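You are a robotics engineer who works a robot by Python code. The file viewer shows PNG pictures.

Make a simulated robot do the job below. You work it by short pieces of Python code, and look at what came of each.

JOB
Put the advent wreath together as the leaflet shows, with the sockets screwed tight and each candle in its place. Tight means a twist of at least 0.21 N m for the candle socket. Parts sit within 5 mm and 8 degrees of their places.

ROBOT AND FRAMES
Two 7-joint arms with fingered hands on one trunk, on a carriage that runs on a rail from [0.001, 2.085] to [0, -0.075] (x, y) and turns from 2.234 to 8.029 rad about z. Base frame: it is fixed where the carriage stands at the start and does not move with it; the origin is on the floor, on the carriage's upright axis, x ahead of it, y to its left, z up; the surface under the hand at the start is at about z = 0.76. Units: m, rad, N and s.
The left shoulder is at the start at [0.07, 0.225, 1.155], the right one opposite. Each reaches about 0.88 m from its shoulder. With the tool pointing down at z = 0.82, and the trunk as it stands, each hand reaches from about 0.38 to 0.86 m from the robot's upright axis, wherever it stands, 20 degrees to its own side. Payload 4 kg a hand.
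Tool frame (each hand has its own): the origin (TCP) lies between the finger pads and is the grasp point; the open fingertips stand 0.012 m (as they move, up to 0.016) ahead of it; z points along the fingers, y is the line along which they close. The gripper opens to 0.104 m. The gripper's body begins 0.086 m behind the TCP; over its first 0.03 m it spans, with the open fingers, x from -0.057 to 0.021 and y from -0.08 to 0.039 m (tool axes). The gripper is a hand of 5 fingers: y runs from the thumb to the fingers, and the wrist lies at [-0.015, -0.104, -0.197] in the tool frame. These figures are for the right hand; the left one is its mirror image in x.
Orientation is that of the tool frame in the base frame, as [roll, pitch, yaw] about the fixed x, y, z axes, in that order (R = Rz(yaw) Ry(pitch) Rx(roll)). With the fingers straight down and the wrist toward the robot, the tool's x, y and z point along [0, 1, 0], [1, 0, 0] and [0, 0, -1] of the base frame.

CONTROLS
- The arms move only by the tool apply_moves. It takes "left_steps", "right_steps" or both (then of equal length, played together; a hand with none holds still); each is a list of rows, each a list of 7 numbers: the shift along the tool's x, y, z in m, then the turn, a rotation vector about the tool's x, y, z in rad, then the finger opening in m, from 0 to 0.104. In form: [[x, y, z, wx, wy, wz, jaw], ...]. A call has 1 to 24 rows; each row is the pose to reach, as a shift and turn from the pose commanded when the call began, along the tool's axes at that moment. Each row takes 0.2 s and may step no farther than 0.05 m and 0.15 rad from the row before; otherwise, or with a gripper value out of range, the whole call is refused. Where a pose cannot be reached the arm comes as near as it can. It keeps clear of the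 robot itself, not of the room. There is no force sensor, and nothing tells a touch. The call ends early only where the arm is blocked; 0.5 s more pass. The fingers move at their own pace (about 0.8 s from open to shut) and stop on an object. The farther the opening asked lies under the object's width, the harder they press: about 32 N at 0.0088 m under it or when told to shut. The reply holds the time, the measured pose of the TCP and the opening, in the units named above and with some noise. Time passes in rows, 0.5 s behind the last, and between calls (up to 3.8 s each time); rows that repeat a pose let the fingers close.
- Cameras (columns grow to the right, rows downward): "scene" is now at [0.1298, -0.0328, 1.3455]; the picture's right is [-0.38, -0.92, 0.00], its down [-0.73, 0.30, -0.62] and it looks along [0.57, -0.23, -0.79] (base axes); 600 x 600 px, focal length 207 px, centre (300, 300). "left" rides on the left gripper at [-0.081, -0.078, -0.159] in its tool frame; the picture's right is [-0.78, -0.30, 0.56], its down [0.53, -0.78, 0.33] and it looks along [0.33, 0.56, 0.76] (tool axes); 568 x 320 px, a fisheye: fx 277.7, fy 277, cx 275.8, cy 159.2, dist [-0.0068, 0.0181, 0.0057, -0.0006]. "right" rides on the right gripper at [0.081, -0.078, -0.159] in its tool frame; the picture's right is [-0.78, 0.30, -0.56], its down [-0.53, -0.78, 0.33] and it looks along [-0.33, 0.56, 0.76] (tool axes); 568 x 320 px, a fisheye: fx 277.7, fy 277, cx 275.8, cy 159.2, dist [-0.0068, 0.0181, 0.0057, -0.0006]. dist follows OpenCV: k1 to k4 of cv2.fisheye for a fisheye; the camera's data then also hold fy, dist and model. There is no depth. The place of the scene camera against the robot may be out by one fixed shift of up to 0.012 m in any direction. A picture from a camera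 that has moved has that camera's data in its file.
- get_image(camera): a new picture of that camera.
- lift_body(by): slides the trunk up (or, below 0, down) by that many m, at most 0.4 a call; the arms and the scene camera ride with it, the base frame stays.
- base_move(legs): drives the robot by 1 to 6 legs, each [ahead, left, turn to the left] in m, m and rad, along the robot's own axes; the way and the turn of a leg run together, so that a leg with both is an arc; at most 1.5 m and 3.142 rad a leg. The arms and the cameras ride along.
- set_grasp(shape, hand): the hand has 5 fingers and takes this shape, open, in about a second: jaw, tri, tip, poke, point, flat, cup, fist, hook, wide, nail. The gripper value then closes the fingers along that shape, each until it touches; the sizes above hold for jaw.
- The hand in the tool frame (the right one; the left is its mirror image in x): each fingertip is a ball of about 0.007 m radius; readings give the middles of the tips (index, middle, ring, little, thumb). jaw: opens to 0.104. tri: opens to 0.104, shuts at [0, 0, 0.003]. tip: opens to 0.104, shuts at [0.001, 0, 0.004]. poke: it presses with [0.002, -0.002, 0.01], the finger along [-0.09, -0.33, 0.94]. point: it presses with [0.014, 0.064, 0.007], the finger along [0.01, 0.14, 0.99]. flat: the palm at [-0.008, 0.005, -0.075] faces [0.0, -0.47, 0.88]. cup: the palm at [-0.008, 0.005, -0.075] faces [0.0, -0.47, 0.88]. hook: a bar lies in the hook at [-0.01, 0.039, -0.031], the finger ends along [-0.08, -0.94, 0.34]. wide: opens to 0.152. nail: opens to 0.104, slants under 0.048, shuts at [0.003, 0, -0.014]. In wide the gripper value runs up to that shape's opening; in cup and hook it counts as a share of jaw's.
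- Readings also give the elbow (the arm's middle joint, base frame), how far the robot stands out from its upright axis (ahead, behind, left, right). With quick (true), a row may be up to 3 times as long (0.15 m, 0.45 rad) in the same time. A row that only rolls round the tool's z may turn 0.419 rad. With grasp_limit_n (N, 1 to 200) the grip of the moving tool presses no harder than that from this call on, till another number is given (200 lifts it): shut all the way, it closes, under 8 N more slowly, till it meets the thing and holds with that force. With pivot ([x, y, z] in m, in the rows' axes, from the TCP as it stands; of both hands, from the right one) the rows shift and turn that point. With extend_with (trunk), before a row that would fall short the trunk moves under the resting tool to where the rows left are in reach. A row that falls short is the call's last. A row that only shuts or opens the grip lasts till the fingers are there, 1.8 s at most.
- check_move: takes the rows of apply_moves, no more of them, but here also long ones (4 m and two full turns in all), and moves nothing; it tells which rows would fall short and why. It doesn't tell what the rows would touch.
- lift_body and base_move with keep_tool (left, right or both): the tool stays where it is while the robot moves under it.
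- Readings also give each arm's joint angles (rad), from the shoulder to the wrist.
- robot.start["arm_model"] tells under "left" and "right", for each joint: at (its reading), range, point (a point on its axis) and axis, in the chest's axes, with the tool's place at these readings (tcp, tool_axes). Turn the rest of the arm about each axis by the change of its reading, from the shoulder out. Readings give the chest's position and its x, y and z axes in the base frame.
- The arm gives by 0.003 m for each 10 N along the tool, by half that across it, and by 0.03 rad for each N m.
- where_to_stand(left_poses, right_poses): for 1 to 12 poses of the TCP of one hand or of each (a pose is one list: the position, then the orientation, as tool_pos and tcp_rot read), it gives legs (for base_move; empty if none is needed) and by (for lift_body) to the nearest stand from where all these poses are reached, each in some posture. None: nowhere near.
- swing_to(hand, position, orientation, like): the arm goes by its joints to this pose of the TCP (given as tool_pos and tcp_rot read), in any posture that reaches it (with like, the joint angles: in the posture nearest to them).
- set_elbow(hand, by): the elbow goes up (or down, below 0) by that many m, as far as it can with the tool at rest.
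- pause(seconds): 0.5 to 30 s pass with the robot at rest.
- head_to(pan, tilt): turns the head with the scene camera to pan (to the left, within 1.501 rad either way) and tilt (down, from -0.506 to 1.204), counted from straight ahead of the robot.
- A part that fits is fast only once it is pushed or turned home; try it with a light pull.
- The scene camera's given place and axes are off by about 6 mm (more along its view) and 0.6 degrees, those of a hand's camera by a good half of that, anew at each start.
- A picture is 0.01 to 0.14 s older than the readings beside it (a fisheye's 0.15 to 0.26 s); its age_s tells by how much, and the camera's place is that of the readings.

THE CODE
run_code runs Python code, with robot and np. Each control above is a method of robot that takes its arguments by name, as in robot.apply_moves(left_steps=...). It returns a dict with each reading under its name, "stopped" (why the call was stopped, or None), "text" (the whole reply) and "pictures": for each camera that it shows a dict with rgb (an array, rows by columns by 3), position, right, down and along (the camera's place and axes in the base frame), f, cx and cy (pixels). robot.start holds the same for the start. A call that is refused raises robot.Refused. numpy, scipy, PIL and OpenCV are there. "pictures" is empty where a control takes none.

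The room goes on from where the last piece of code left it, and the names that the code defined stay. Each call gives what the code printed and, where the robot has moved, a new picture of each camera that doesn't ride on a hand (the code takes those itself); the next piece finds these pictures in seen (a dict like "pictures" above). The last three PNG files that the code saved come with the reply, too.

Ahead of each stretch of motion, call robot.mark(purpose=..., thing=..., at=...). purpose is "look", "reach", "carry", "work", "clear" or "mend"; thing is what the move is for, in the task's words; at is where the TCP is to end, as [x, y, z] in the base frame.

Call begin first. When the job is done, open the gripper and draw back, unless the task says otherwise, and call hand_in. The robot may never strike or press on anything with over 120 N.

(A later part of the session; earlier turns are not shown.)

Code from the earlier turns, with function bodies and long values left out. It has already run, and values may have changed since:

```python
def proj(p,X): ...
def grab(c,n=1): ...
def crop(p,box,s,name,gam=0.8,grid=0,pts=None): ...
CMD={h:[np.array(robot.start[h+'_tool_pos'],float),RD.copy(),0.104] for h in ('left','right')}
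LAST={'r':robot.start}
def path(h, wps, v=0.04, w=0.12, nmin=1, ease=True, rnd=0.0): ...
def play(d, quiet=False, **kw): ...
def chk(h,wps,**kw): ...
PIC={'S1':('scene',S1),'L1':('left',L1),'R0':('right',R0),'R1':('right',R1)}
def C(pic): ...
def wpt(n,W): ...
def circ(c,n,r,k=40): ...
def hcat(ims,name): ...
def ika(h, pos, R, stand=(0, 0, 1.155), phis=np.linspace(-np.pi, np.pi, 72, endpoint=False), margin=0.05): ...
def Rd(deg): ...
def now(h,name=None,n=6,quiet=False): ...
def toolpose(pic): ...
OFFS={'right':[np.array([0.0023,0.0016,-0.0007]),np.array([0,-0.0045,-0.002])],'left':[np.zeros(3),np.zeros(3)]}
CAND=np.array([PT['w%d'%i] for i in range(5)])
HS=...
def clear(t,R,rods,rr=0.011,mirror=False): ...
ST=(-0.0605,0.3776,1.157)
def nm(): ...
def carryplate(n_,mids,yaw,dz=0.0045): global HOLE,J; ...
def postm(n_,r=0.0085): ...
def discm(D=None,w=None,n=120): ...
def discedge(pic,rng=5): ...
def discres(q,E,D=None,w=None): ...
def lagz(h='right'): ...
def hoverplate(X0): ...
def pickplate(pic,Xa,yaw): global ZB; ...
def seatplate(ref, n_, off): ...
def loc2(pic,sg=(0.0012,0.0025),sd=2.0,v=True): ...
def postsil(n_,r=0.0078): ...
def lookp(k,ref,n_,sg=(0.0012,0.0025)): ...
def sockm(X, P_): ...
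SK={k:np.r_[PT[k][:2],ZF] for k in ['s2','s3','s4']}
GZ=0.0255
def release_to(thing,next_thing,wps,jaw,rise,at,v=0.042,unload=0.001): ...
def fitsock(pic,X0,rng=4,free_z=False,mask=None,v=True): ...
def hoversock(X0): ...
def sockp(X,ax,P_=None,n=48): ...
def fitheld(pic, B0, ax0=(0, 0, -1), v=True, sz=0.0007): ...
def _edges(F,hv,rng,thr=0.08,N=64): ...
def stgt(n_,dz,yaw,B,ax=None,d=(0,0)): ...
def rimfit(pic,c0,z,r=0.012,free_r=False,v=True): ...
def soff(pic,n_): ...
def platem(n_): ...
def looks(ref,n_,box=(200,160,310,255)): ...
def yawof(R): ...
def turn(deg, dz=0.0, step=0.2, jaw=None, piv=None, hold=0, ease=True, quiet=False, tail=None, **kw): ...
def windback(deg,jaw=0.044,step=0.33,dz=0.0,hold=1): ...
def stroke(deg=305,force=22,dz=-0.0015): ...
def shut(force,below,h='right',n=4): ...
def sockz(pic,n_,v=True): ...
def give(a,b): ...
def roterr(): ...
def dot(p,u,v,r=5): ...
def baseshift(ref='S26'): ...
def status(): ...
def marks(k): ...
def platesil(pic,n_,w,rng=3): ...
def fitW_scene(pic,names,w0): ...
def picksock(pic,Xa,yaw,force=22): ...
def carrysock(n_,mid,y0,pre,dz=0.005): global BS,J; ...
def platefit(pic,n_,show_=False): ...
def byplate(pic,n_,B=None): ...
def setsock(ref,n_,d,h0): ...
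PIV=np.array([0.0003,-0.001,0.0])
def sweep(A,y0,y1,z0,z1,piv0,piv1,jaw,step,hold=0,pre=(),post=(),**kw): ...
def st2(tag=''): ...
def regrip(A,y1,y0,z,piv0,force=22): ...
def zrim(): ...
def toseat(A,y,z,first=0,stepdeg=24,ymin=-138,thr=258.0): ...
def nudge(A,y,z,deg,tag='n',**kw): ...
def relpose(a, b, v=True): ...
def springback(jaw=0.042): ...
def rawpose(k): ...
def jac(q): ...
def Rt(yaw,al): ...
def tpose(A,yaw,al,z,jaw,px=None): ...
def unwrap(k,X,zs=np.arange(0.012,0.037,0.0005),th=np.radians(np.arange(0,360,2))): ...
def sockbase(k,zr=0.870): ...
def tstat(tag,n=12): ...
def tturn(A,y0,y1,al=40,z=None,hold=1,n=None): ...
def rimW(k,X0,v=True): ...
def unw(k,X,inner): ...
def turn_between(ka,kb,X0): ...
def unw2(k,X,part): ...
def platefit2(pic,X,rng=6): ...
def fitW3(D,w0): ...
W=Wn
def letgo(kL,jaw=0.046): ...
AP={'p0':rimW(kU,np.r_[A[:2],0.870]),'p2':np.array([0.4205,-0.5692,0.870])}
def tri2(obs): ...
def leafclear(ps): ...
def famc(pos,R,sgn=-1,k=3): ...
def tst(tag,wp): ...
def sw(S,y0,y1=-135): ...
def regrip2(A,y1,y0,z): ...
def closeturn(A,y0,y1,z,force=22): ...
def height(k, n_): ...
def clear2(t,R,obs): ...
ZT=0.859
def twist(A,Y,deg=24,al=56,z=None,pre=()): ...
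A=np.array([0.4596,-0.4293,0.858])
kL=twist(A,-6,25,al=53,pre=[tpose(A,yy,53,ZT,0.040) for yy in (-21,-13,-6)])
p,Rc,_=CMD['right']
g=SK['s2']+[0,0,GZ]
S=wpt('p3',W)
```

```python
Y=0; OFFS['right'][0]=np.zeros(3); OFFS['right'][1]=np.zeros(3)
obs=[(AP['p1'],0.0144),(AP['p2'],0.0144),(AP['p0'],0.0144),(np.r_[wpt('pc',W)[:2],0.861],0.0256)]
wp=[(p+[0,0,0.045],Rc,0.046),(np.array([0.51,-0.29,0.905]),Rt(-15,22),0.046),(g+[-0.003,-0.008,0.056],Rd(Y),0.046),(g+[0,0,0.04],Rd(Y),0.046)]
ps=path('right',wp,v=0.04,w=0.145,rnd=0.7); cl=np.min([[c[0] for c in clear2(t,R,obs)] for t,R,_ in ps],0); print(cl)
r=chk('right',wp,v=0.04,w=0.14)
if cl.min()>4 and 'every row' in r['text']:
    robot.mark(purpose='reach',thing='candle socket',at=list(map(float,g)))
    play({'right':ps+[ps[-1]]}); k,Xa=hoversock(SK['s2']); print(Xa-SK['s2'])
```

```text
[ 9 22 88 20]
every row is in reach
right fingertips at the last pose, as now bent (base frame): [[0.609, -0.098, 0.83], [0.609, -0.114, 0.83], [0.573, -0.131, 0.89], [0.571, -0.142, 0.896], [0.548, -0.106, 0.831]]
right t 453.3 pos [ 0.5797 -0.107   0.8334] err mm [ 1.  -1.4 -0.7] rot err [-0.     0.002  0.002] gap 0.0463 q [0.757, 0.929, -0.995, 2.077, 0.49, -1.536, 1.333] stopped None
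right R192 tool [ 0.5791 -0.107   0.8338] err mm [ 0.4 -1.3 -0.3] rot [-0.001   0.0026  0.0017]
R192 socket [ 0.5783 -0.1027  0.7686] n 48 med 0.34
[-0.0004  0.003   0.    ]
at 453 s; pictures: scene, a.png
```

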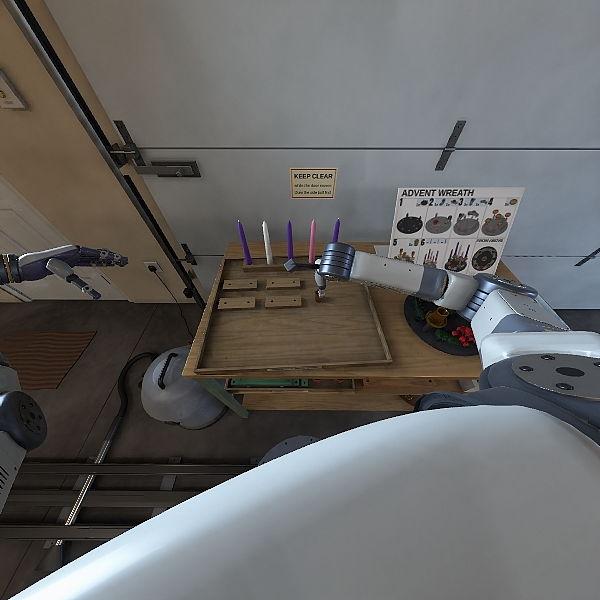

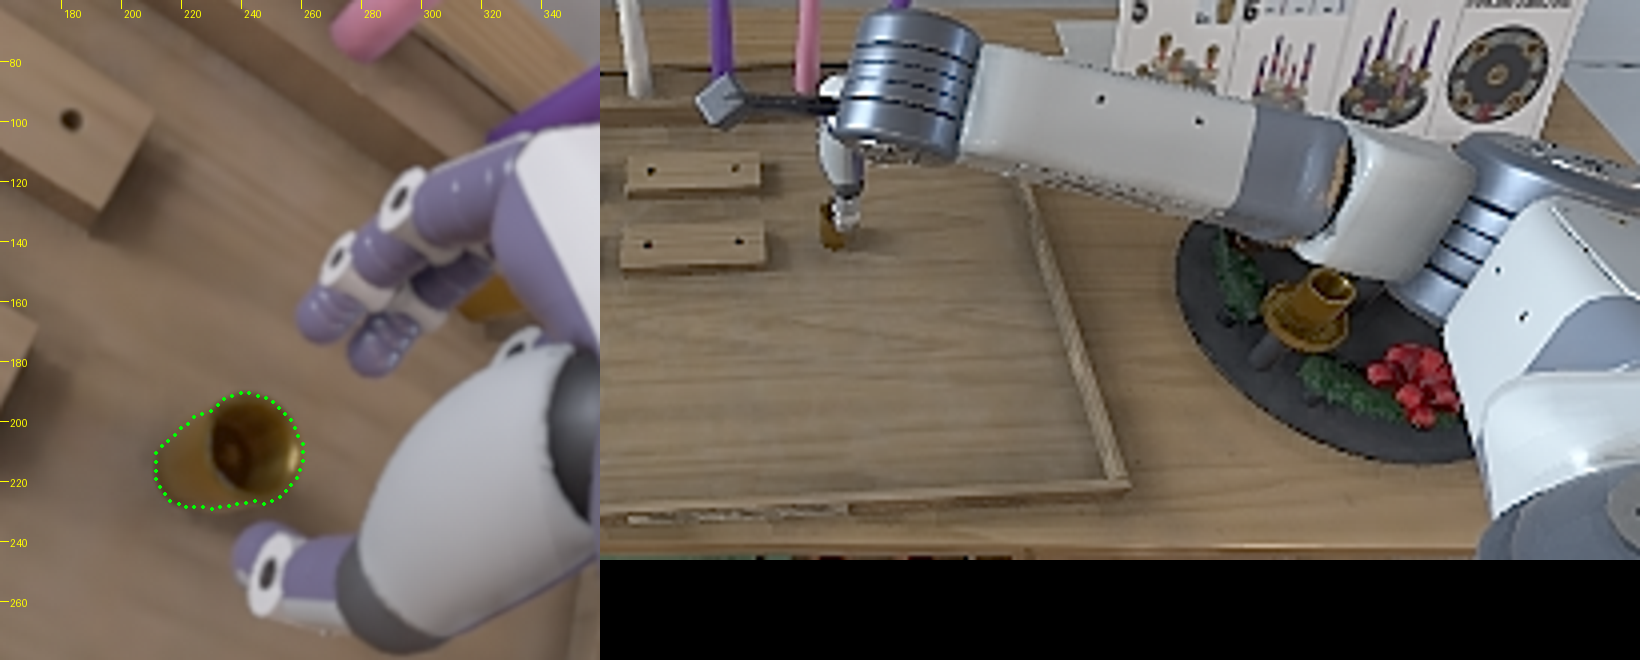

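```python
res=picksock(k,Xa,0)
if res:
    kk=nm(); now('right',kk,n=6); hcat([crop(PIC[x][1],(200,130,320,270),5,None,gam=0.6,grid=10) for x in (res[0],kk)],'a.png')
    up=(CMD['right'][0]+[0,0,0.06],Rd(0)); S=wpt('p3',W); print(LAST['r']['right_elbow'])
    for y0 in (105,95):
        tst(str(y0),[up,([0.565,-0.36,0.935],Rd(45)),(S+[0,0,0.07],Rd(y0-5)),(S+[0,0,0.035],Rd(y0))]+sw(S,y0,-135)+sw(S,-135,y0)[1:])
```

```text
offs [ 0.4 -1.3 -0.3] [-0.001   0.0026  0.0017]
right t 454.8 pos [ 0.5786 -0.1023  0.7936] err mm [ 0.1 -0.7 -0.5] rot err [0.001 0.003 0.004] gap 0.0463 q [0.709, 0.904, -1.047, 2.019, 0.408, -1.461, 1.37] stopped None
right R193 tool [ 0.5785 -0.1022  0.7938] err mm [ 0.  -0.6 -0.3] rot [-0.0002  0.0036  0.004 ]
R193 socket [ 0.5793 -0.1043  0.7686] n 38 med 0.25
in tool [-0.0021  0.0008  0.0252]
R193 rim [-1.81  0.3 ] r 12.0 n 35 med 0.19
right t 456.9 pos [ 0.5785 -0.1026  0.7937] err mm [ 0.  -1.  -0.4] rot err [0.001 0.003 0.004] gap 0.0197 q [0.709, 0.904, -1.045, 2.019, 0.41, -1.461, 1.37] stopped None
[[0.0091, 0.0141, 0.0042], [-0.0073, 0.0161, 0.004]] [-0.0006, -0.0207, 0.0025]
right R194 tool [ 0.5784 -0.1025  0.794 ] err mm [-0.1 -0.9 -0.2] rot [-0.0004  0.0037  0.0039]
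[0.3856, -0.4263, 0.9901]
105 every row is in reach
95 every row is in reach
at 457 s; pictures: scene, a.png
```

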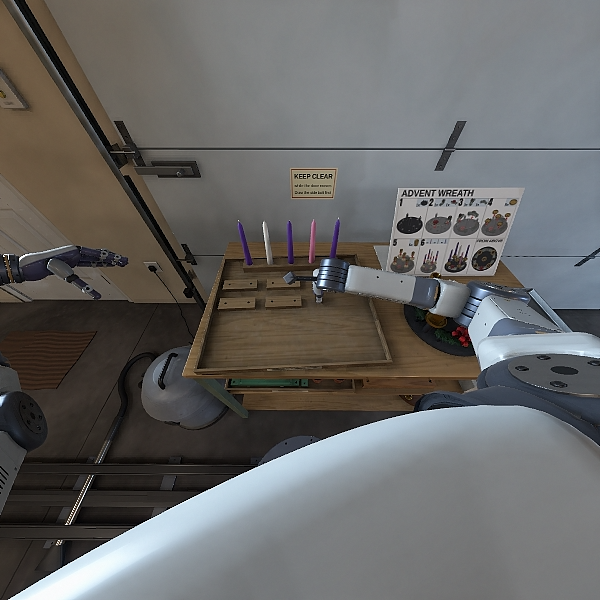

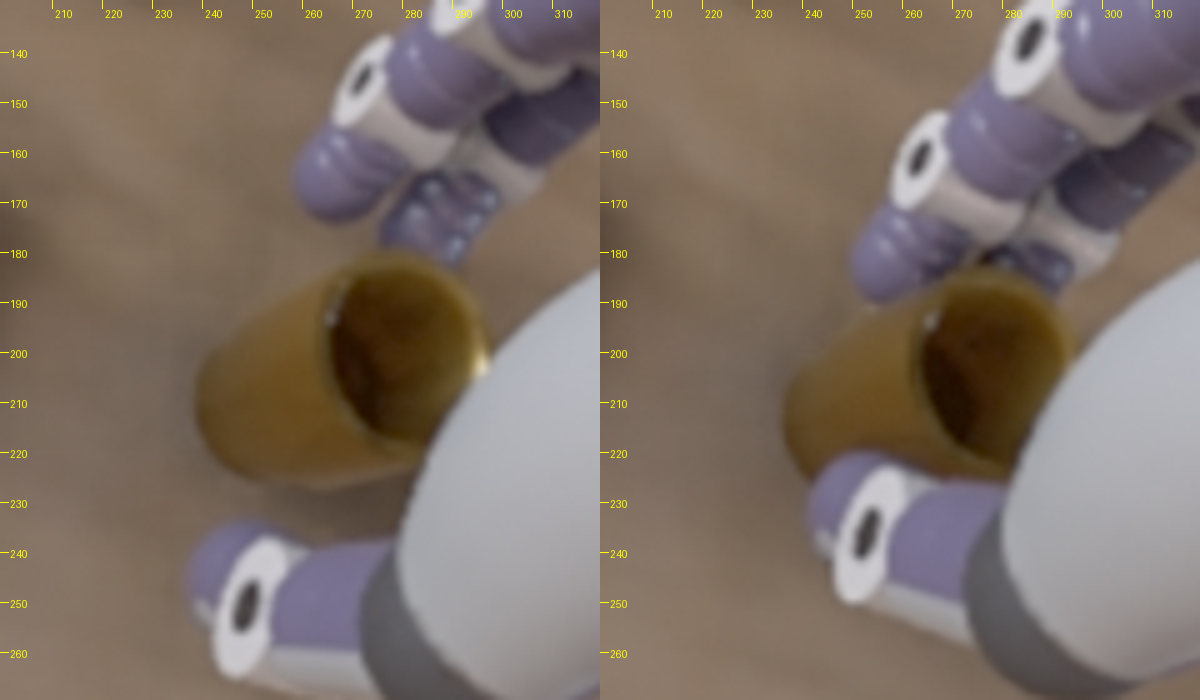

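```python
W=fitW3({n_:[v[:2]] for n_,v in AP.items()},W)
k=carrysock('p3',[(np.array([0.565,-0.36,0.935]),45)],100,res); d,e=byplate(k,'p3'); soff(k,'p3')
```

```text
W [ 0.5095 -0.5187  2.8699] res [-0.4 -0.2  0.4  0.5 -0.1 -0.4]
R195 held bottom [-1.4 -3.1 25.1] tilt deg [-1.4  3.3] n 34 med 0.36
R195 rim [-3.09 -2.2 ] r 12.0 n 21 med 0.36
by rim [-3.3 -1.7]
BS [-0.0024 -0.0024  0.0252]
right t 462.2 pos [ 0.5553 -0.6085  0.8695] err mm [-1.4 -3.2 -0.4] rot err [ 0.001 -0.001 -0.004] gap 0.0182 q [0.958, 1.435, -1.201, 0.565, 2.225, -1.798, -2.255] stopped None
right R196 tool [ 0.5547 -0.6078  0.8698] err mm [-2.  -2.5 -0.1] rot [-0.0004 -0.0003 -0.0038]
R196
R196 socket - plate centre (mm) [-0.9  0.7  4.9] n 47 med 0.31 plate - model [-1.1 -3.3]
R196 socket bottom - stud top (mm) [-2.  -2.6  4.9]
at 462 s; pictures: scene, b.png, a.png
```

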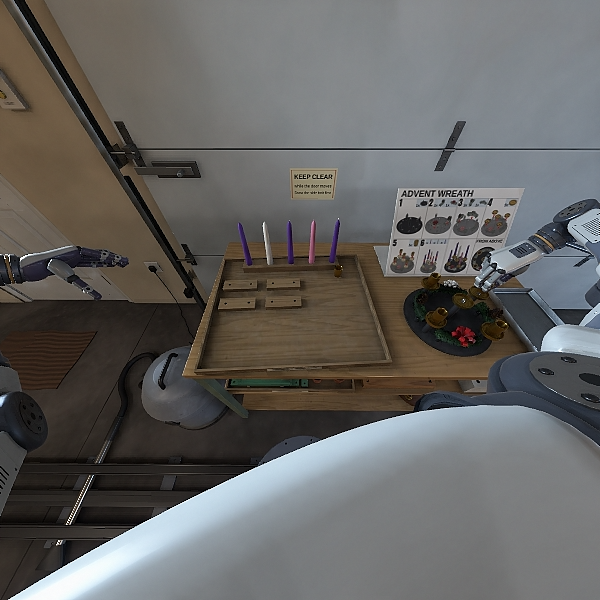

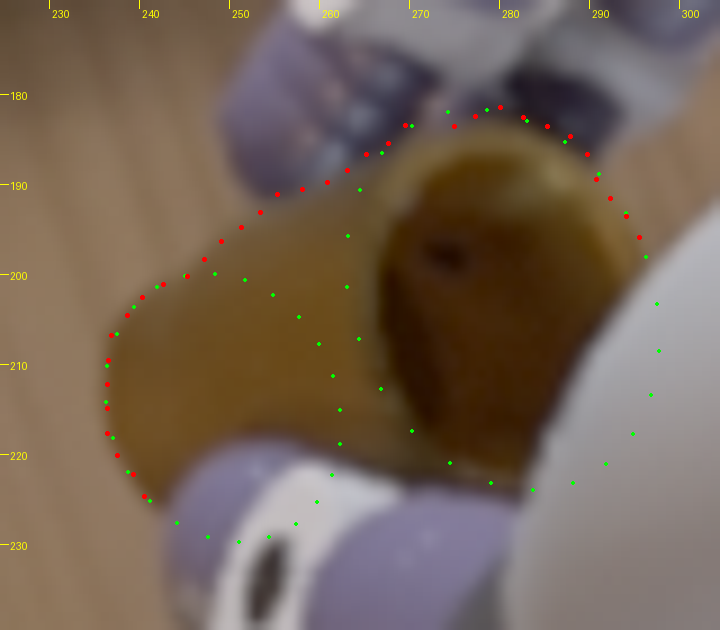

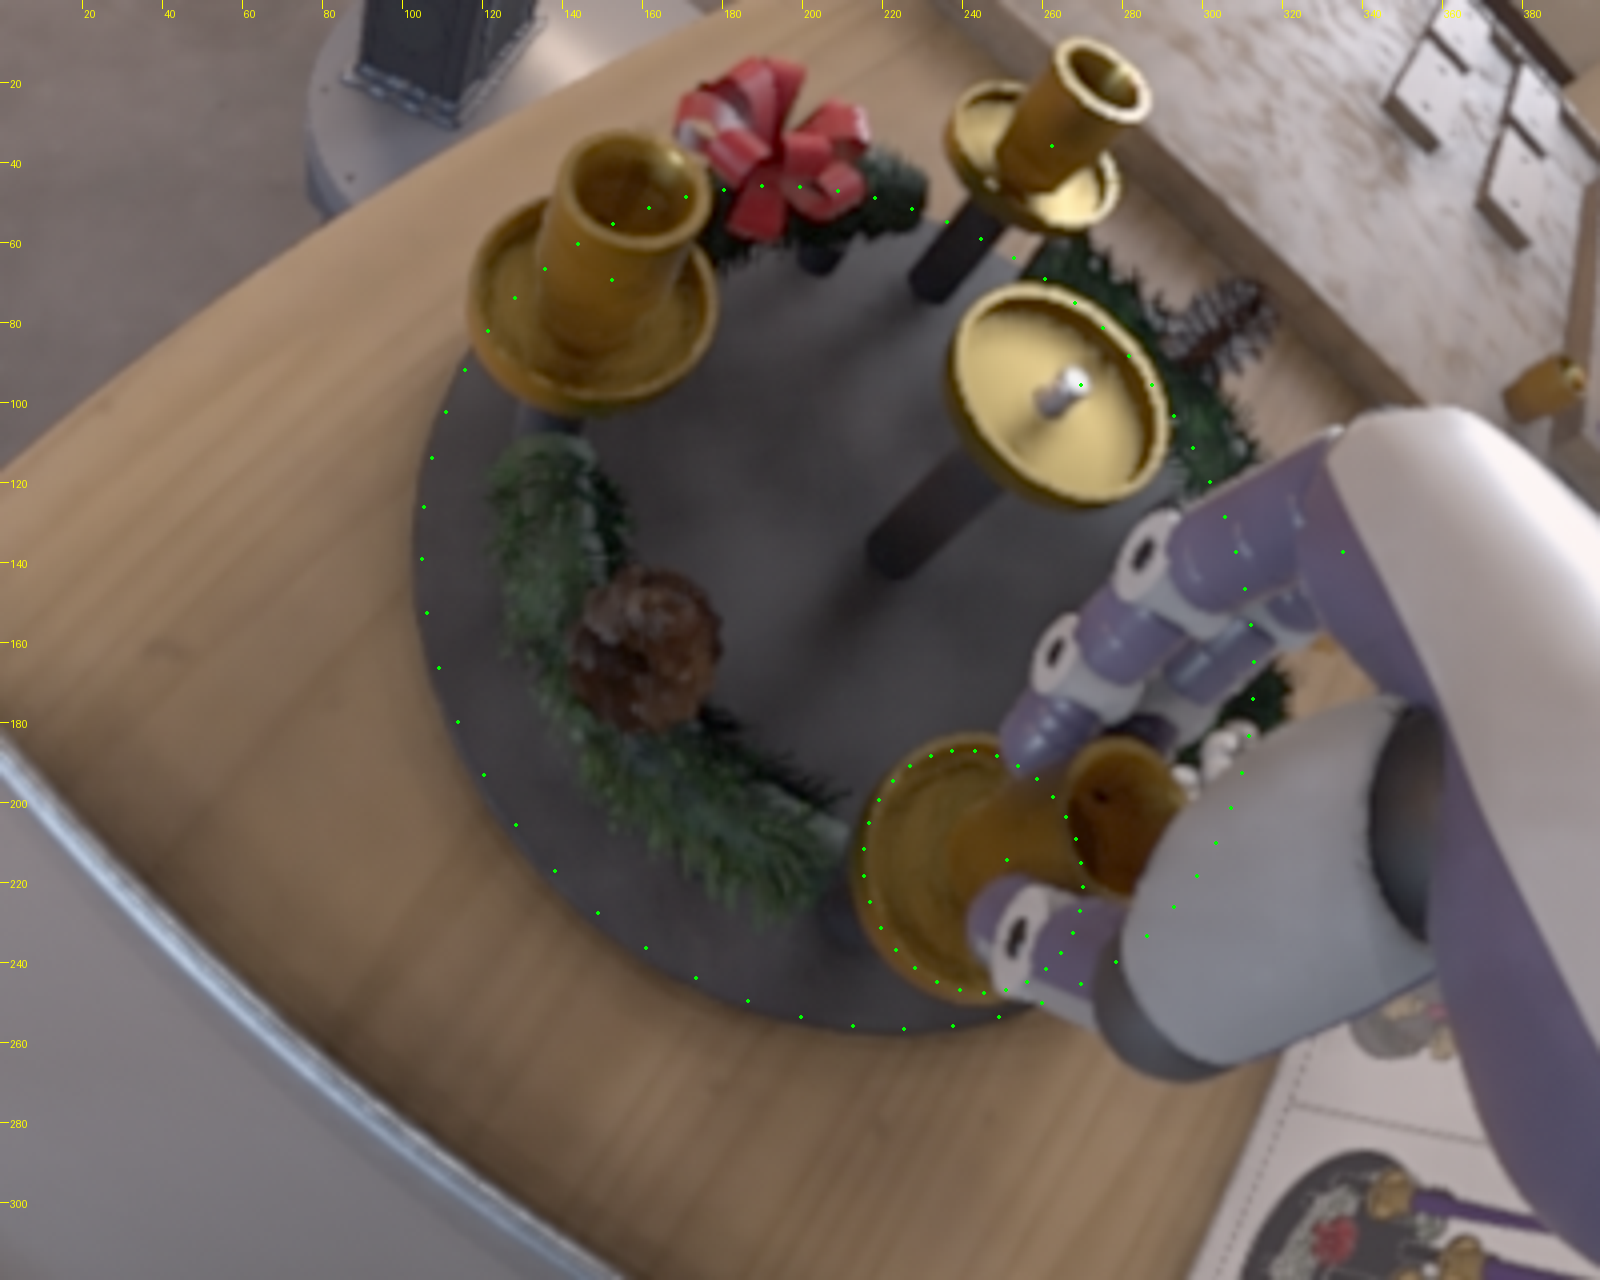

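```python
BS=np.array([-0.0019,-0.0027,0.0252]); k2=setsock(k,'p3',(1.0,0.1),4.7)
```

```text
right t 463.3 pos [ 0.5566 -0.6072  0.8624] err mm [-1.1 -2.   0.8] rot err [ 0.     0.001 -0.004] gap 0.0178 q [0.951, 1.41, -1.201, 0.532, 2.222, -1.794, -2.271] stopped None
lag 1.2
R197 rim [-4.79 -2.74] r 12.0 n 28 med 0.22
right t 464.1 pos [ 0.556  -0.6062  0.86  ] err mm [-1.7 -1.   2.6] rot err [0.001 0.002 0.001] gap 0.0176 q [0.946, 1.407, -1.201, 0.525, 2.224, -1.796, -2.279] stopped None
right R198 tool [ 0.5562 -0.6058  0.8598] err mm [-1.6 -0.6  2.4] rot [0.0002 0.0011 0.0014]
lag 3.0
R198 rim [-2.49 -2.57] r 12.0 n 31 med 0.29
R198 socket - plate centre (mm) [-1.7  0.4 -5.1] n 41 med 0.21 plate - model [ 0.7 -1.2]
at 464 s; pictures: scene, a.png
```

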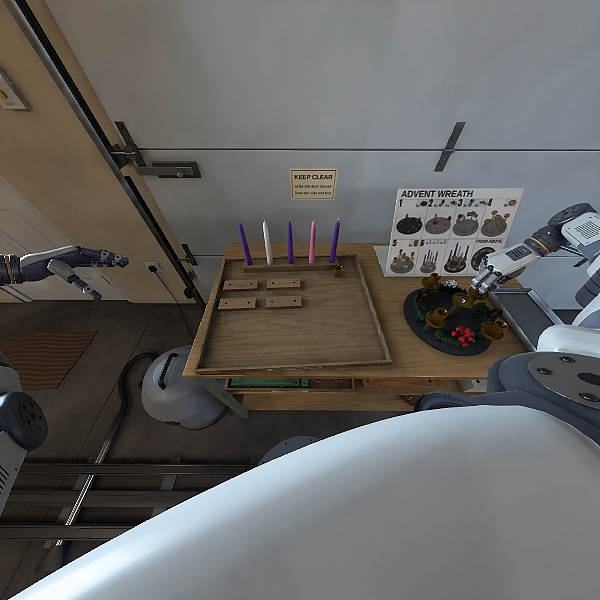

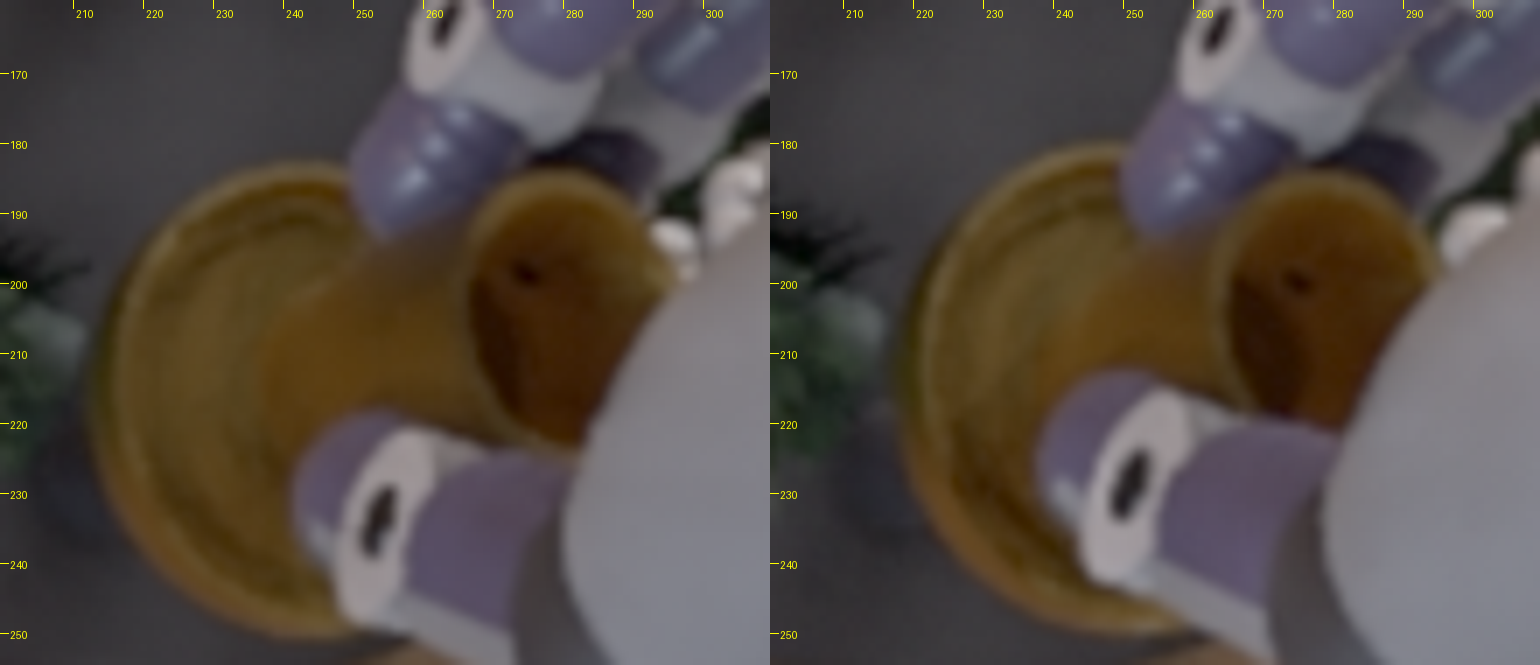

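```python
PIC['SW4']=('scene',grab('scene',12))
A=np.array([0.5599,-0.6079,0.858]); B0=np.array([-0.0024,-0.0025,0]); B1=np.array([-0.0008,-0.0015,0]); Y0,Y1=100,-132
r=tst('sweep',[(np.r_[A[:2],0.858],Rd(yy)) for yy in (50,0,-50,-100,Y1,-60,20,Y0)])
if 'every row' in r['text']:
    robot.mark(purpose='work',thing='candle socket',at=[0.560,-0.608,0.855])
    sweep(A,Y0,Y1,0.8576,0.858,B0,B1,0.0,0.23); k,m=st2('s1'); rimfit(k,BS,zrim()); ka=k; print(LAST['r']['right_joint angles'])
    if not LAST['r']['stopped']:
        sweep(A,Y1,Y0,0.8585,0.8585,B1,PIV,0.042,0.34,pre=[(np.r_[CMD['right'][0][:2],0.859],CMD['right'][1],0.042)],hold=1)
        k=nm(); now('right',k,n=6); t,R=toolpose(k); c_,r_=rimfit(k,PIV,t[2]-0.8735); height(k,'p3'); print(LAST['r']['right_joint angles'])
        hcat([crop(PIC[x][1],(200,160,310,255),7,None,gam=0.6,grid=10) for x in (ka,k)],'a.png'); baseshift('SW4')
```

```text
sweep every row is in reach
s1 R199 t 469.6 yaw -132 z 0.859 err tool [ 4.7  2.5 -1. ] rot [ 1.6 -0.  -0. ] thumb u 254.5 idx u 263.5 tips x [8.2, -9.2, 1.5] gap 0.0176 None
R199 rim [-4.89 -2.9 ] r 12.0 n 27 med 0.2
[0.862, 1.499, -1.107, 1.26, 1.183, -1.817, 2.428]
right R200 tool [ 0.5596 -0.6072  0.8575] err mm [-0.5 -0.3 -1. ] rot [ 0.007  -0.0025  0.0031]
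R200 rim [ 2.03 -1.6 ] r 12.0 n 31 med 0.22
R200 rim height 0.8719 axis [ 0.5585 -0.6081]
[1.339, 1.388, -1.841, 0.482, 2.47, -1.768, -2.346]
base shift px {'p1': [0.64, -0.51, 0.62], 'p2': [1.25, -0.36, 0.66], 'bow': [1.03, -0.32, 0.79], 'coneR': [1.06, -0.61, 0.61], 'coneL': [0.83, -0.19, 0.44], 'edgeL': [0.66, -0.84, 0.75]} fixed [array([-0.09, -0.55,  0.72]), array([ 0.48, -0.12,  0.87])]
at 474 s; pictures: scene, a.png
```

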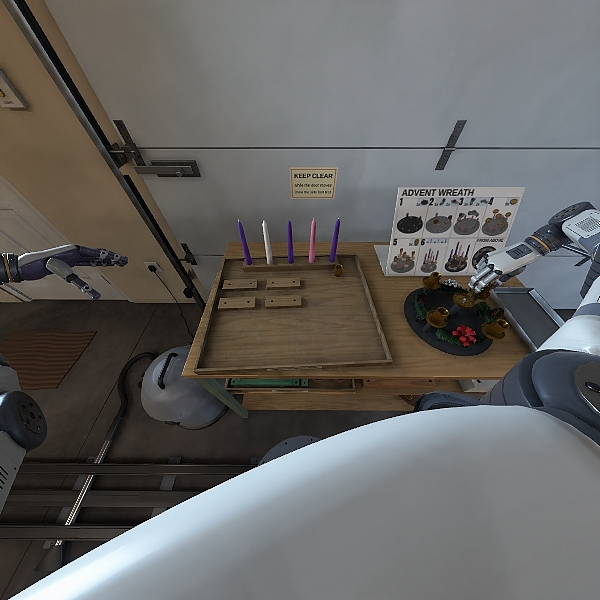

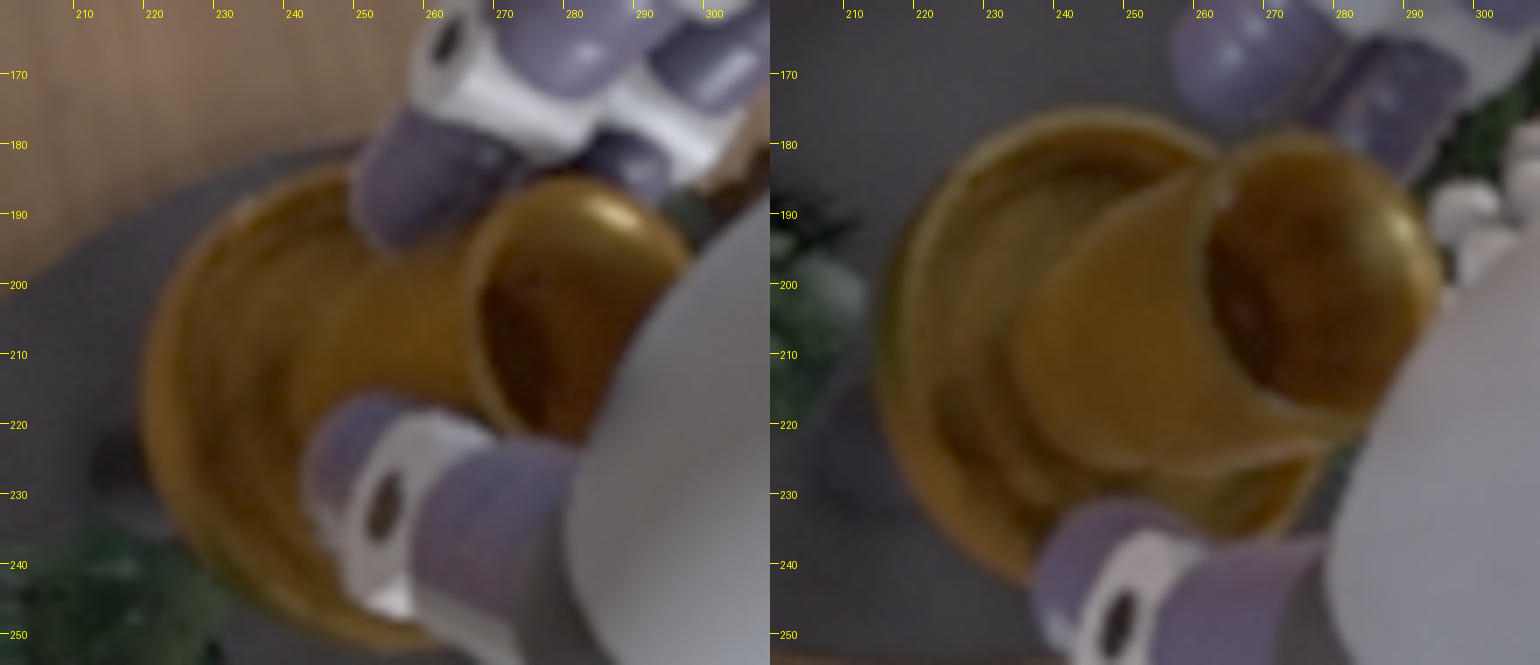

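```python
def closeturn(A,y0,y1,z,force=22):
    p=np.r_[A[:2],z]-Rd(y0)@PIV; z1=z-(y0-y1)/360*0.0015
    sweep(A,y0,y1,z,z1,PIV,PIV,0.0,0.23,pre=[(p,Rd(y0),0.0)]*3,grasp_limit_n=force); k,m=st2('turn'); return z1,k,m
def recentre(k,A,zr,g=0.5):
    t,R=toolpose(k); c,_=rimfit(k,PIV,t[2]-zr,v=False); d=R@np.r_[c-PIV[:2],0]; print('off centre mm',(d[:2]*1000).round(1),'in tool',(c*1000).round(1))
    return A+g*d*[1,1,0] if np.linalg.norm(d[:2])>0.001 else A
A=np.array([0.5586,-0.6087,0.858]); z=0.8585
for i in range(3):
    z,k,m=closeturn(A,Y0,Y1,z)
    if LAST['r']['stopped'] or m[4]>258: break
    k=regrip2(A,Y1,Y0,z); height(k,'p3'); A=recentre(k,A,0.8735-0.00097*(i+1))
    if LAST['r']['stopped']: break
hcat([crop(PIC[x][1],(200,160,310,255),7,None,gam=0.6,grid=10) for x in ('R200',k)],'a.png'); baseshift('SW4'); print(z,A)
```

```text
turn R201 t 478.6 yaw -132 z 0.8579 err tool [ 0.3 -0.3 -0.4] rot [ 0.6  2.  -3. ] thumb u 256.0 idx u 263.5 tips x [10.0, -10.0, -1.3] gap 0.019 None
R202 rim height 0.8708 axis [ 0.5563 -0.61  ]
off centre mm [-1.2 -0.7] in tool [ 1.6 -1.5]
turn R203 t 490.2 yaw -132 z 0.8562 err tool [ 2.  -1.6  0.4] rot [ 7.6  1.  -3. ] thumb u 253.2 idx u 264.4 tips x [9.6, -8.2, 0.5] gap 0.0176 None
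R204 rim height 0.8704 axis [ 0.5578 -0.6089]
off centre mm [0.7 0.6] in tool [-0.5 -0.5]
turn R205 t 501.1 yaw -132 z 0.854 err tool [ 2.4 -0.8  1.6] rot [ 0.6  1.  -5. ] thumb u 253.8 idx u 263.7 tips x [8.1, -9.1, 0.1] gap 0.0163 None
R206 rim height 0.8701 axis [ 0.5568 -0.6097]
off centre mm [-0.7  0.2] in tool [ 0.9 -0.7]
base shift px {'p1': [0.25, -0.32, 0.73], 'p2': [0.83, -0.07, 0.8], 'bow': [0.62, -0.14, 0.8], 'coneR': [0.85, -0.08, 0.73], 'coneL': [0.45, 0.09, 0.46], 'edgeL': [0.13, -0.05, 0.87]} fixed [array([-0.21, -0.14,  0.89]), array([ 0.08, -0.03,  0.95])]
0.8556 [ 0.558  -0.6091  0.858 ]
at 506 s; pictures: scene, a.png
```

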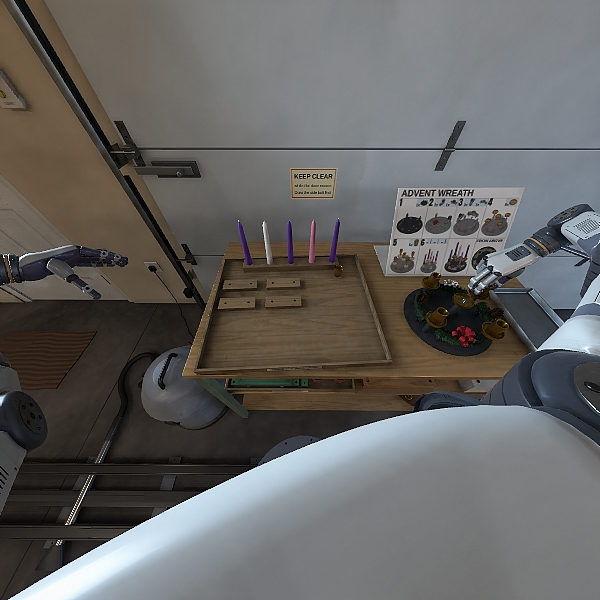

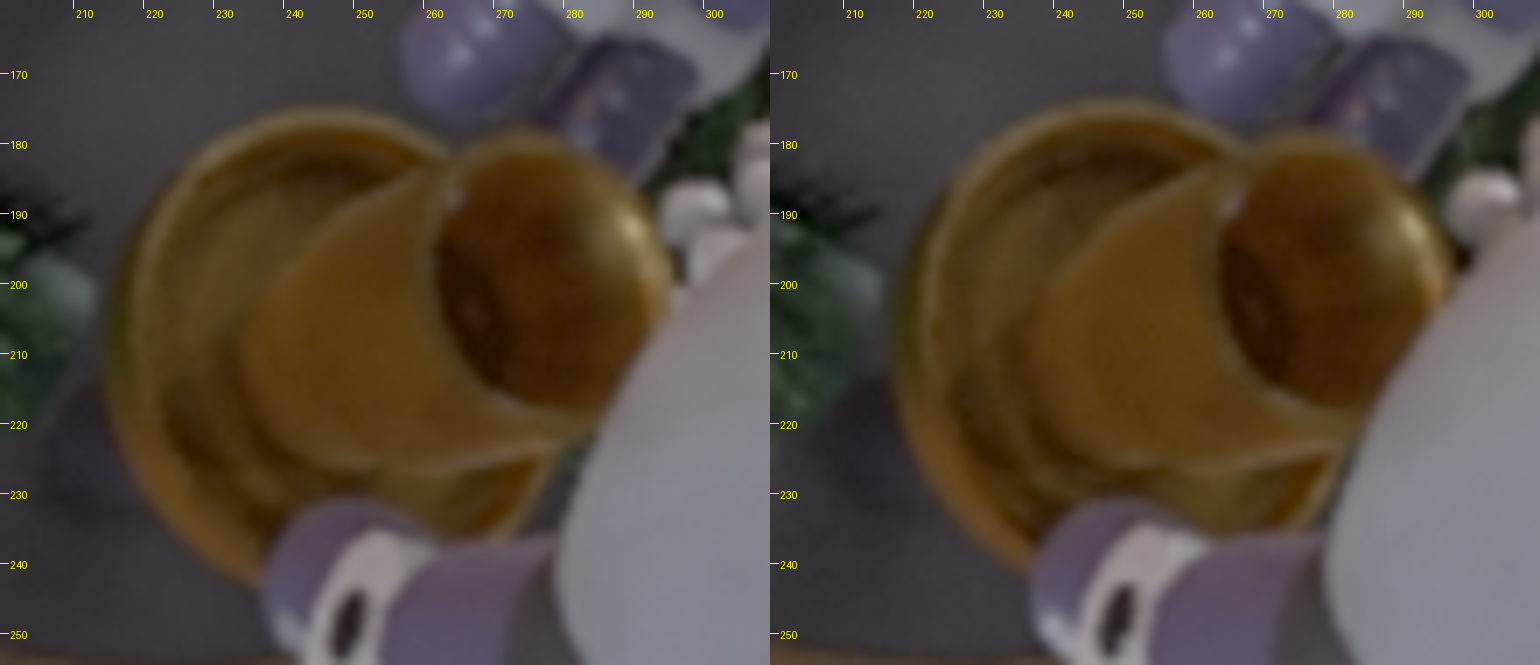

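```python
z,k,m=closeturn(A,Y0,-60,z); y=-60
while y-24>=-133 and m[4]<261 and roterr()[2]>-11 and not LAST['r']['stopped']:
    y,k,m=nudge(A,y,z,24); z-=0.0001
print(y,z,LAST['r']['right_joint angles'],LAST['r']["right joints allow a turn about the tool's z of"]); baseshift('SW4')
```

```text
turn R207 t 510.9 yaw -60 z 0.8542 err tool [ 3.6 -0.8  0.7] rot [-0.6  4.  -3.4] thumb u 253.6 idx u 264.1 tips x [8.5, -9.5, 1.3] gap 0.0186 None
n R208 t 511.7 yaw -84 z 0.8541 err tool [ 3.6 -1.6  0.8] rot [-2.6  9.  -2.3] thumb u 254.1 idx u 264.1 tips x [8.2, -9.5, 1.3] gap 0.0188 None
n R209 t 512.4 yaw -108 z 0.8536 err tool [ 3.5 -0.9  1.2] rot [ 3.6 11.  -8.2] thumb u 254.7 idx u 263.9 tips x [8.5, -9.5, -1.2] gap 0.0185 None
n R210 t 513.2 yaw -132 z 0.854 err tool [ 3.5 -2.1  0.7] rot [ 3.6  8.  -0.1] thumb u 257.2 idx u 263.3 tips x [8.8, -9.5, -2.8] gap 0.018 None
-132 0.8546333333333334 [0.757, 1.499, -1.007, 1.279, 1.176, -1.812, 2.447] [1.047, -1.92]
base shift px {'p1': [0.82, -0.07, 0.83], 'p2': [1.14, 0.04, 0.83], 'bow': [1.01, -0.02, 0.92], 'coneR': [1.22, -0.13, 0.72], 'coneL': [0.8, -0.0, 0.49], 'edgeL': [0.36, 0.14, 0.76]} fixed [array([-0.34, -0.17,  0.85]), array([0.35, 0.04, 0.86])]
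at 513 s; pictures: scene
```

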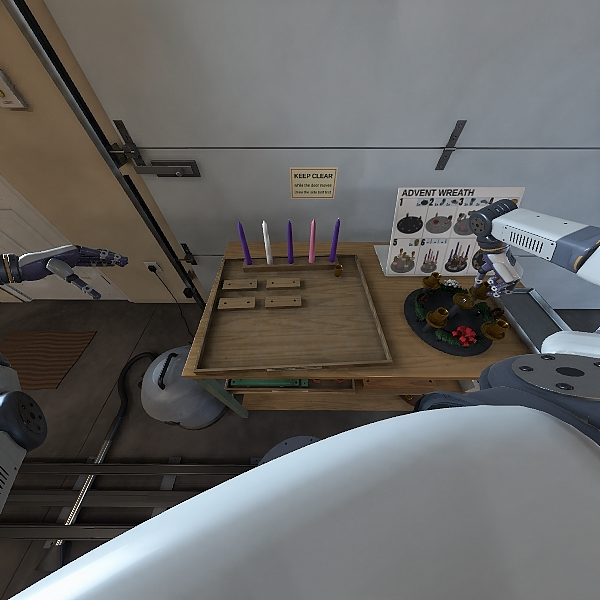

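```python
r=tst('more',[(np.r_[A[:2],z],Rd(yy)) for yy in (-150,-168,-176)])
if 'every row' in r['text']:
    ps=[(np.r_[A[:2],z]-Rd(y-36*f)@PIV,Rd(y-36*f),0.0) for f in (0.25,0.6,0.9,1)]
    play({'right':ps},quiet=True); y-=36; k,m=st2('n')
obs=[(AP['p1'],0.0144),(AP['p2'],0.0144),(AP['p0'],0.0144),(np.r_[wpt('pc',W)[:2],0.861],0.0256),(np.array([0.467,-0.622,0.85]),0.018)]
for Y in (-10,-20,-30):
    wp=[tpose(A,y+(Y-y)*f,al,z+(0.859-z)*al/56,0.042) for f,al in ((0.3,0),(0.6,10),(0.8,32),(1,56))]+[tpose(A,Y-35,56,0.859,0.042)]
    tst(str(Y),[w[:2] for w in wp]); ps=path('right',wp,v=0.04,w=0.145); print(len(ps),np.min([[c[0] for c in clear2(t,R,obs)] for t,R,_ in ps],0),leafclear(ps))
```

```text
more every row is in reach
n R211 t 514.5 yaw -168 z 0.8535 err tool [ 3.3 -1.7  1.1] rot [ -1.6   8.  -10.4] thumb u 261.5 idx u 262.3 tips x [10.2, -7.9, -6.7] gap 0.0169 None
-10 every row is in reach
28 [136  54  81  29  24] 112
-20 every row is in reach
27 [135  37  81  29  21] 112
-30 every row is in reach
25 [135  21  81  28  21] 112
at 514 s; pictures: scene
```

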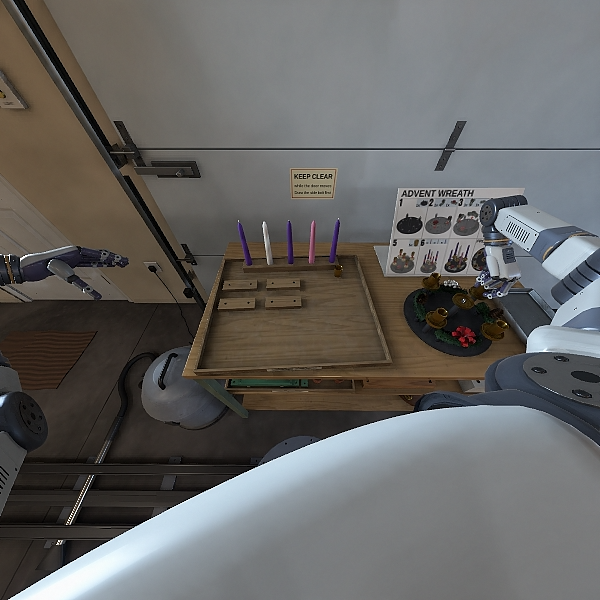

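```python
def toflat(A,y,z,Y,al,zt,ymid):
    p,Rc,_=CMD['right']; ps=[(p,Rc,0.042)]; n=int(np.ceil(abs(np.radians(ymid-y))/0.33))
    fr=np.cumsum(np.r_[0.5,np.ones(n-1),0.6]); fr/=fr[-1]
    for f in fr:
        if n: R=Rd(y+(ymid-y)*f); ps.append((np.r_[A[:2],z]-R@PIV,R,0.042))
    m_=int(np.ceil(np.radians(np.hypot(Y-ymid,al))/0.142))+1; fr=np.cumsum(np.r_[np.ones(m_-2),0.7,0.3]); fr/=fr[-1]
    if np.radians(np.hypot(Y-ymid,al))*fr[0]>0.147: m_+=1; fr=np.cumsum(np.r_[np.ones(m_-2),0.7,0.3]); fr/=fr[-1]
    ps+=[tpose(A,ymid+(Y-ymid)*f,al*f,z+(zt-z)*f,0.042) for f in fr]
    play({'right':ps+[ps[-1]]},quiet=True); k=tstat('flat'); zr=zt+0.011; Xr=rimW(k,np.r_[A[:2],zr]); t,R=toolpose(k); rel=((Xr-t)-(np.r_[A[:2],zr]-ps[-1][0])); print('rel',(rel*1000).round(1))
    crop(PIC[k][1],(130,60,400,300),4,'a.png',gam=0.6,grid=20,pts=proj(C(k),circ(Xr,[0,0,1],0.012,24))); print(LAST['r']['right_joint angles'],LAST['r']['chest position']); return rel
rel=toflat(A,y,z,-22,56,0.859,-50)
```

```text
flat R212 t 519.9 e [-0.5 -0.8 -0.4] rv(base) [-1.2 -0.7  5.1] idx [ 8.5 27.5  4.3] mid [-8.5 28.8  3.9] th [ -0.1 -29.1   2.1] gap 0.0426 None
R212 rim [ 0.5596 -0.6069  0.87  ] 56 0.34
rel [2.1 2.9 0.4]
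[0.347, 1.747, -1.635, 1.098, 1.0, 1.054, 1.976] [0.0003, -0.0601, 1.1534]
at 520 s; pictures: scene, a.png
```

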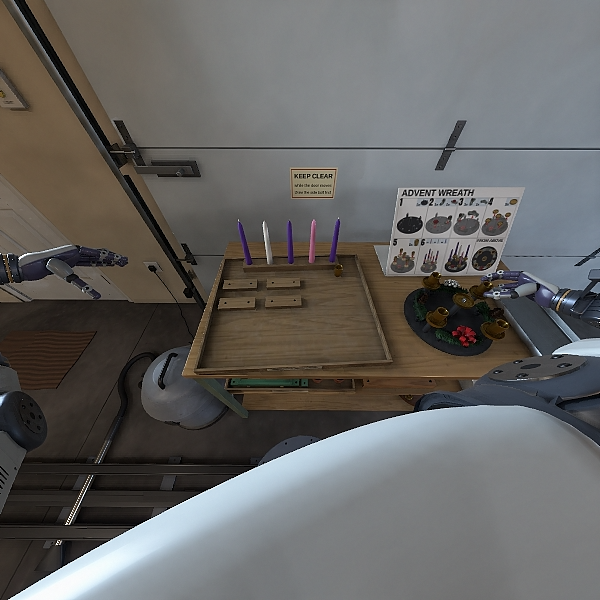

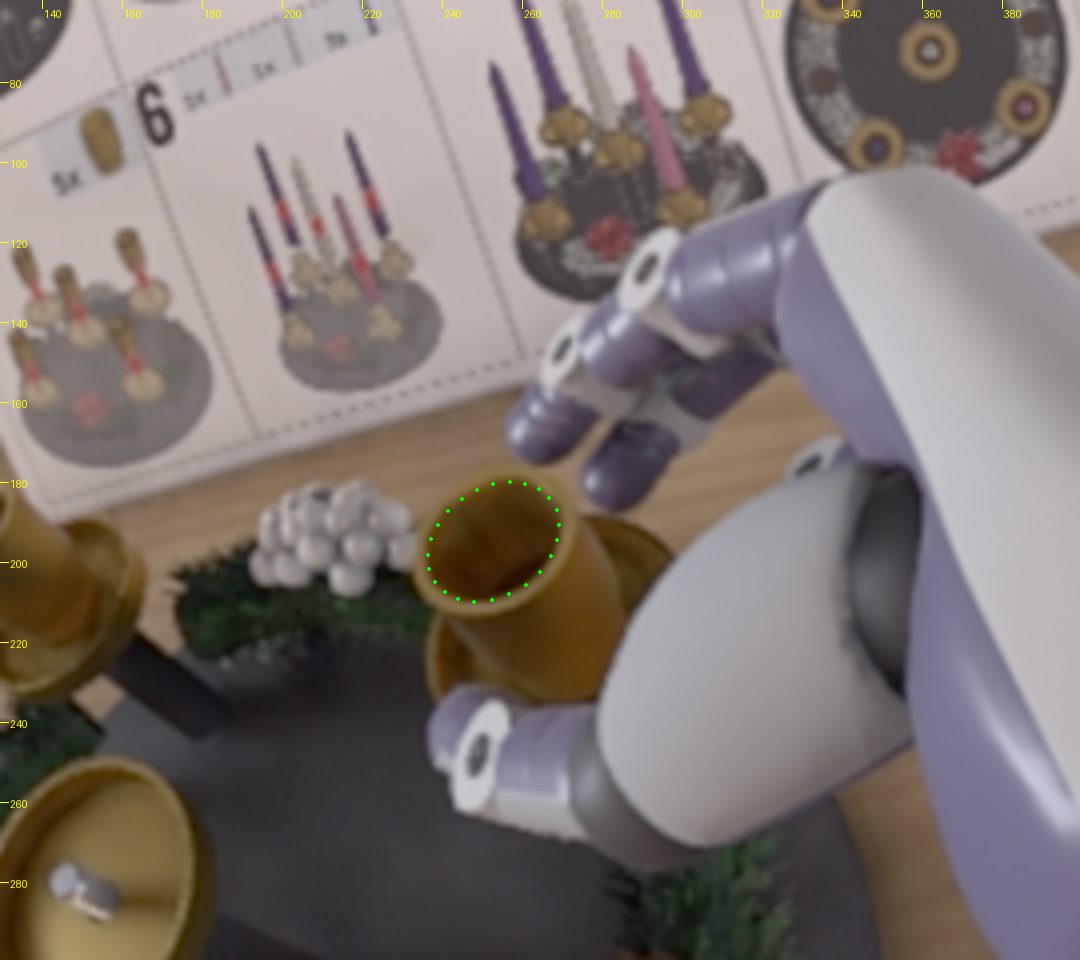

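```python
A=A+[0.0014,0.0021,0]; ZT=0.859
kL=twist(A,-22,33,al=56); print(LAST['r']['chest position'])
```

```text
shut R213 t 521.2 e [-0.5 -1.   0.4] rv(base) [-1.6 -0.8  4.6] idx [ 8.6 15.9  3.9] mid [-9.  16.8  3.3] th [ -0.4 -20.2   1.6] gap 0.0236 None
turned R214 t 522.7 e [ 2.3  1.5 -0.5] rv(base) [ 3.1  6.3 15.1] idx [ 8.  15.3  5.2] mid [-5.5 19.2  4.2] th [ -1.9 -17.8   2. ] gap 0.0182 None
thumb px 4.8 idx px 5.6
base shift px {'p1': [0.04, 0.04, 0.91], 'p2': [0.01, 0.15, 0.82], 'bow': [0.06, 0.07, 0.92], 'coneR': [0.08, 0.06, 0.72], 'coneL': [0.07, 0.05, 0.7], 'edgeL': [0.04, 0.09, 0.96]} fixed [array([0.02, 0.01, 0.99]), array([0.04, 0.04, 0.96])]
[0.0016, -0.0606, 1.1544]
at 523 s; pictures: scene, a.png
```

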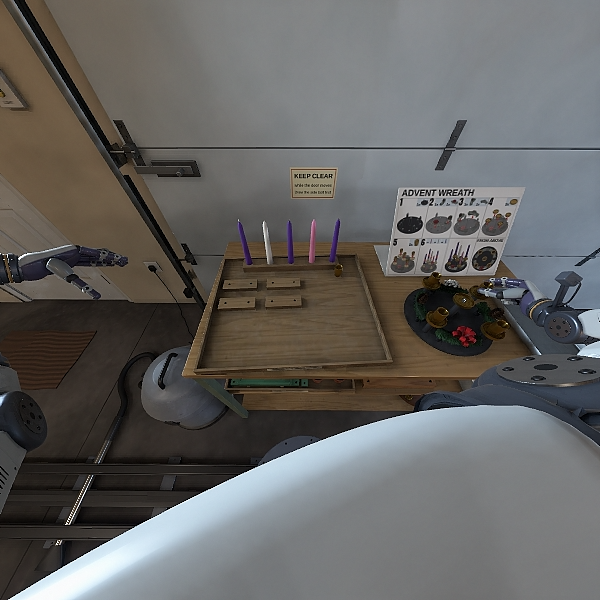

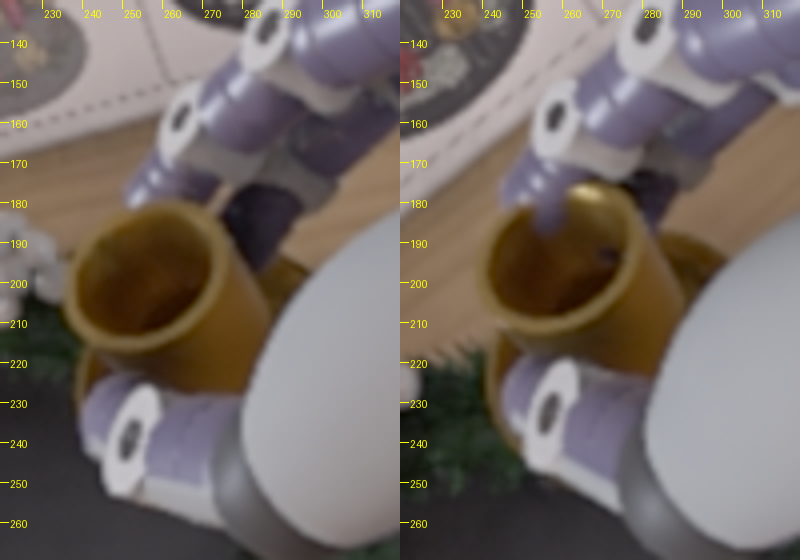

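```python
kU=letgo(kL); AP['p3']=rimW(kU,np.r_[A[:2],0.870])
RC=tri2([('R163',137,154),('R160',196,107),('R164',173.5,171.5)]); RB=tri2([('R163',149,135),('R160',210.5,89.5),('R164',204,131)]); print('rack corners',RC,RB)
for k_ in ('R160','R163','R185'): fitsock(k_,SK['s1'])
g=SK['s1']+[0,0,GZ]
def boxd(X): 
    dx=np.maximum(np.maximum(RC[0]-0.05*(X[:,1]-RC[1])-X[:,0],0),0); dy=np.maximum(RC[1]-X[:,1],0); dz=np.maximum(X[:,2]-RC[2],0); return np.sqrt(dx**2+dy**2+dz**2)
for Y in (-30,-35,-40,-45,-50):
    X=g+HS[:,:3]@Rd(Y).T; d=boxd(X)-HS[:,3]; print(Y,clear(g,Rd(Y),CAND[2:],0.011),'rack',round(d.min()*1000),d.argmin(),'hover',clear(g+[0,0,0.04],Rd(Y),CAND[2:],0.011))
```

```text
open R215 t 524.2 e [ 0.1 -0.5 -1.3] rv(base) [-0.4  2.2 -1.1] idx [ 9.1 31.3  4.1] mid [-8.4 30.   4.5] th [ -0.6 -31.    3.2] gap 0.0464 None
R214 -> R215 n 267 tool shift mm [ 0.29  1.47 -3.15] rot mrad [-17.4   6.5  -1.7] sd [0.  0.  0.1 0.1 0.1 0.1]
spring-back base [ -5.4 -11.7 -13.4] shift [-1.2 -2.6  2. ] -> N m 0.45
R215 rim [ 0.5589 -0.6068  0.87  ] 56 0.24
rack corners [ 0.7327 -0.1885  0.7921] [ 0.7783 -0.1866  0.7918]
R160 socket [ 0.6998 -0.1862  0.7686] n 40 med 0.26
R163 socket [ 0.702  -0.1829  0.7686] n 40 med 0.28
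R185 socket [ 0.7026 -0.1817  0.7686] n 43 med 0.27
-30 [(53, 0), (41, 0), (10, 6)] rack -4 16 hover [(57, 0), (46, 0), (10, 6)]
-35 [(43, 0), (32, 0), (12, 6)] rack -1 16 hover [(47, 0), (37, 0), (12, 6)]
-40 [(34, 0), (22, 0), (15, 6)] rack 2 16 hover [(39, 0), (28, 0), (15, 6)]
-45 [(26, 0), (13, 0), (17, 6)] rack 5 16 hover [(32, 0), (19, 0), (17, 6)]
-50 [(20, 0), (3, 0), (20, 6)] rack 7 16 hover [(26, 0), (11, 0), (20, 6)]
at 524 s; pictures: scene
```

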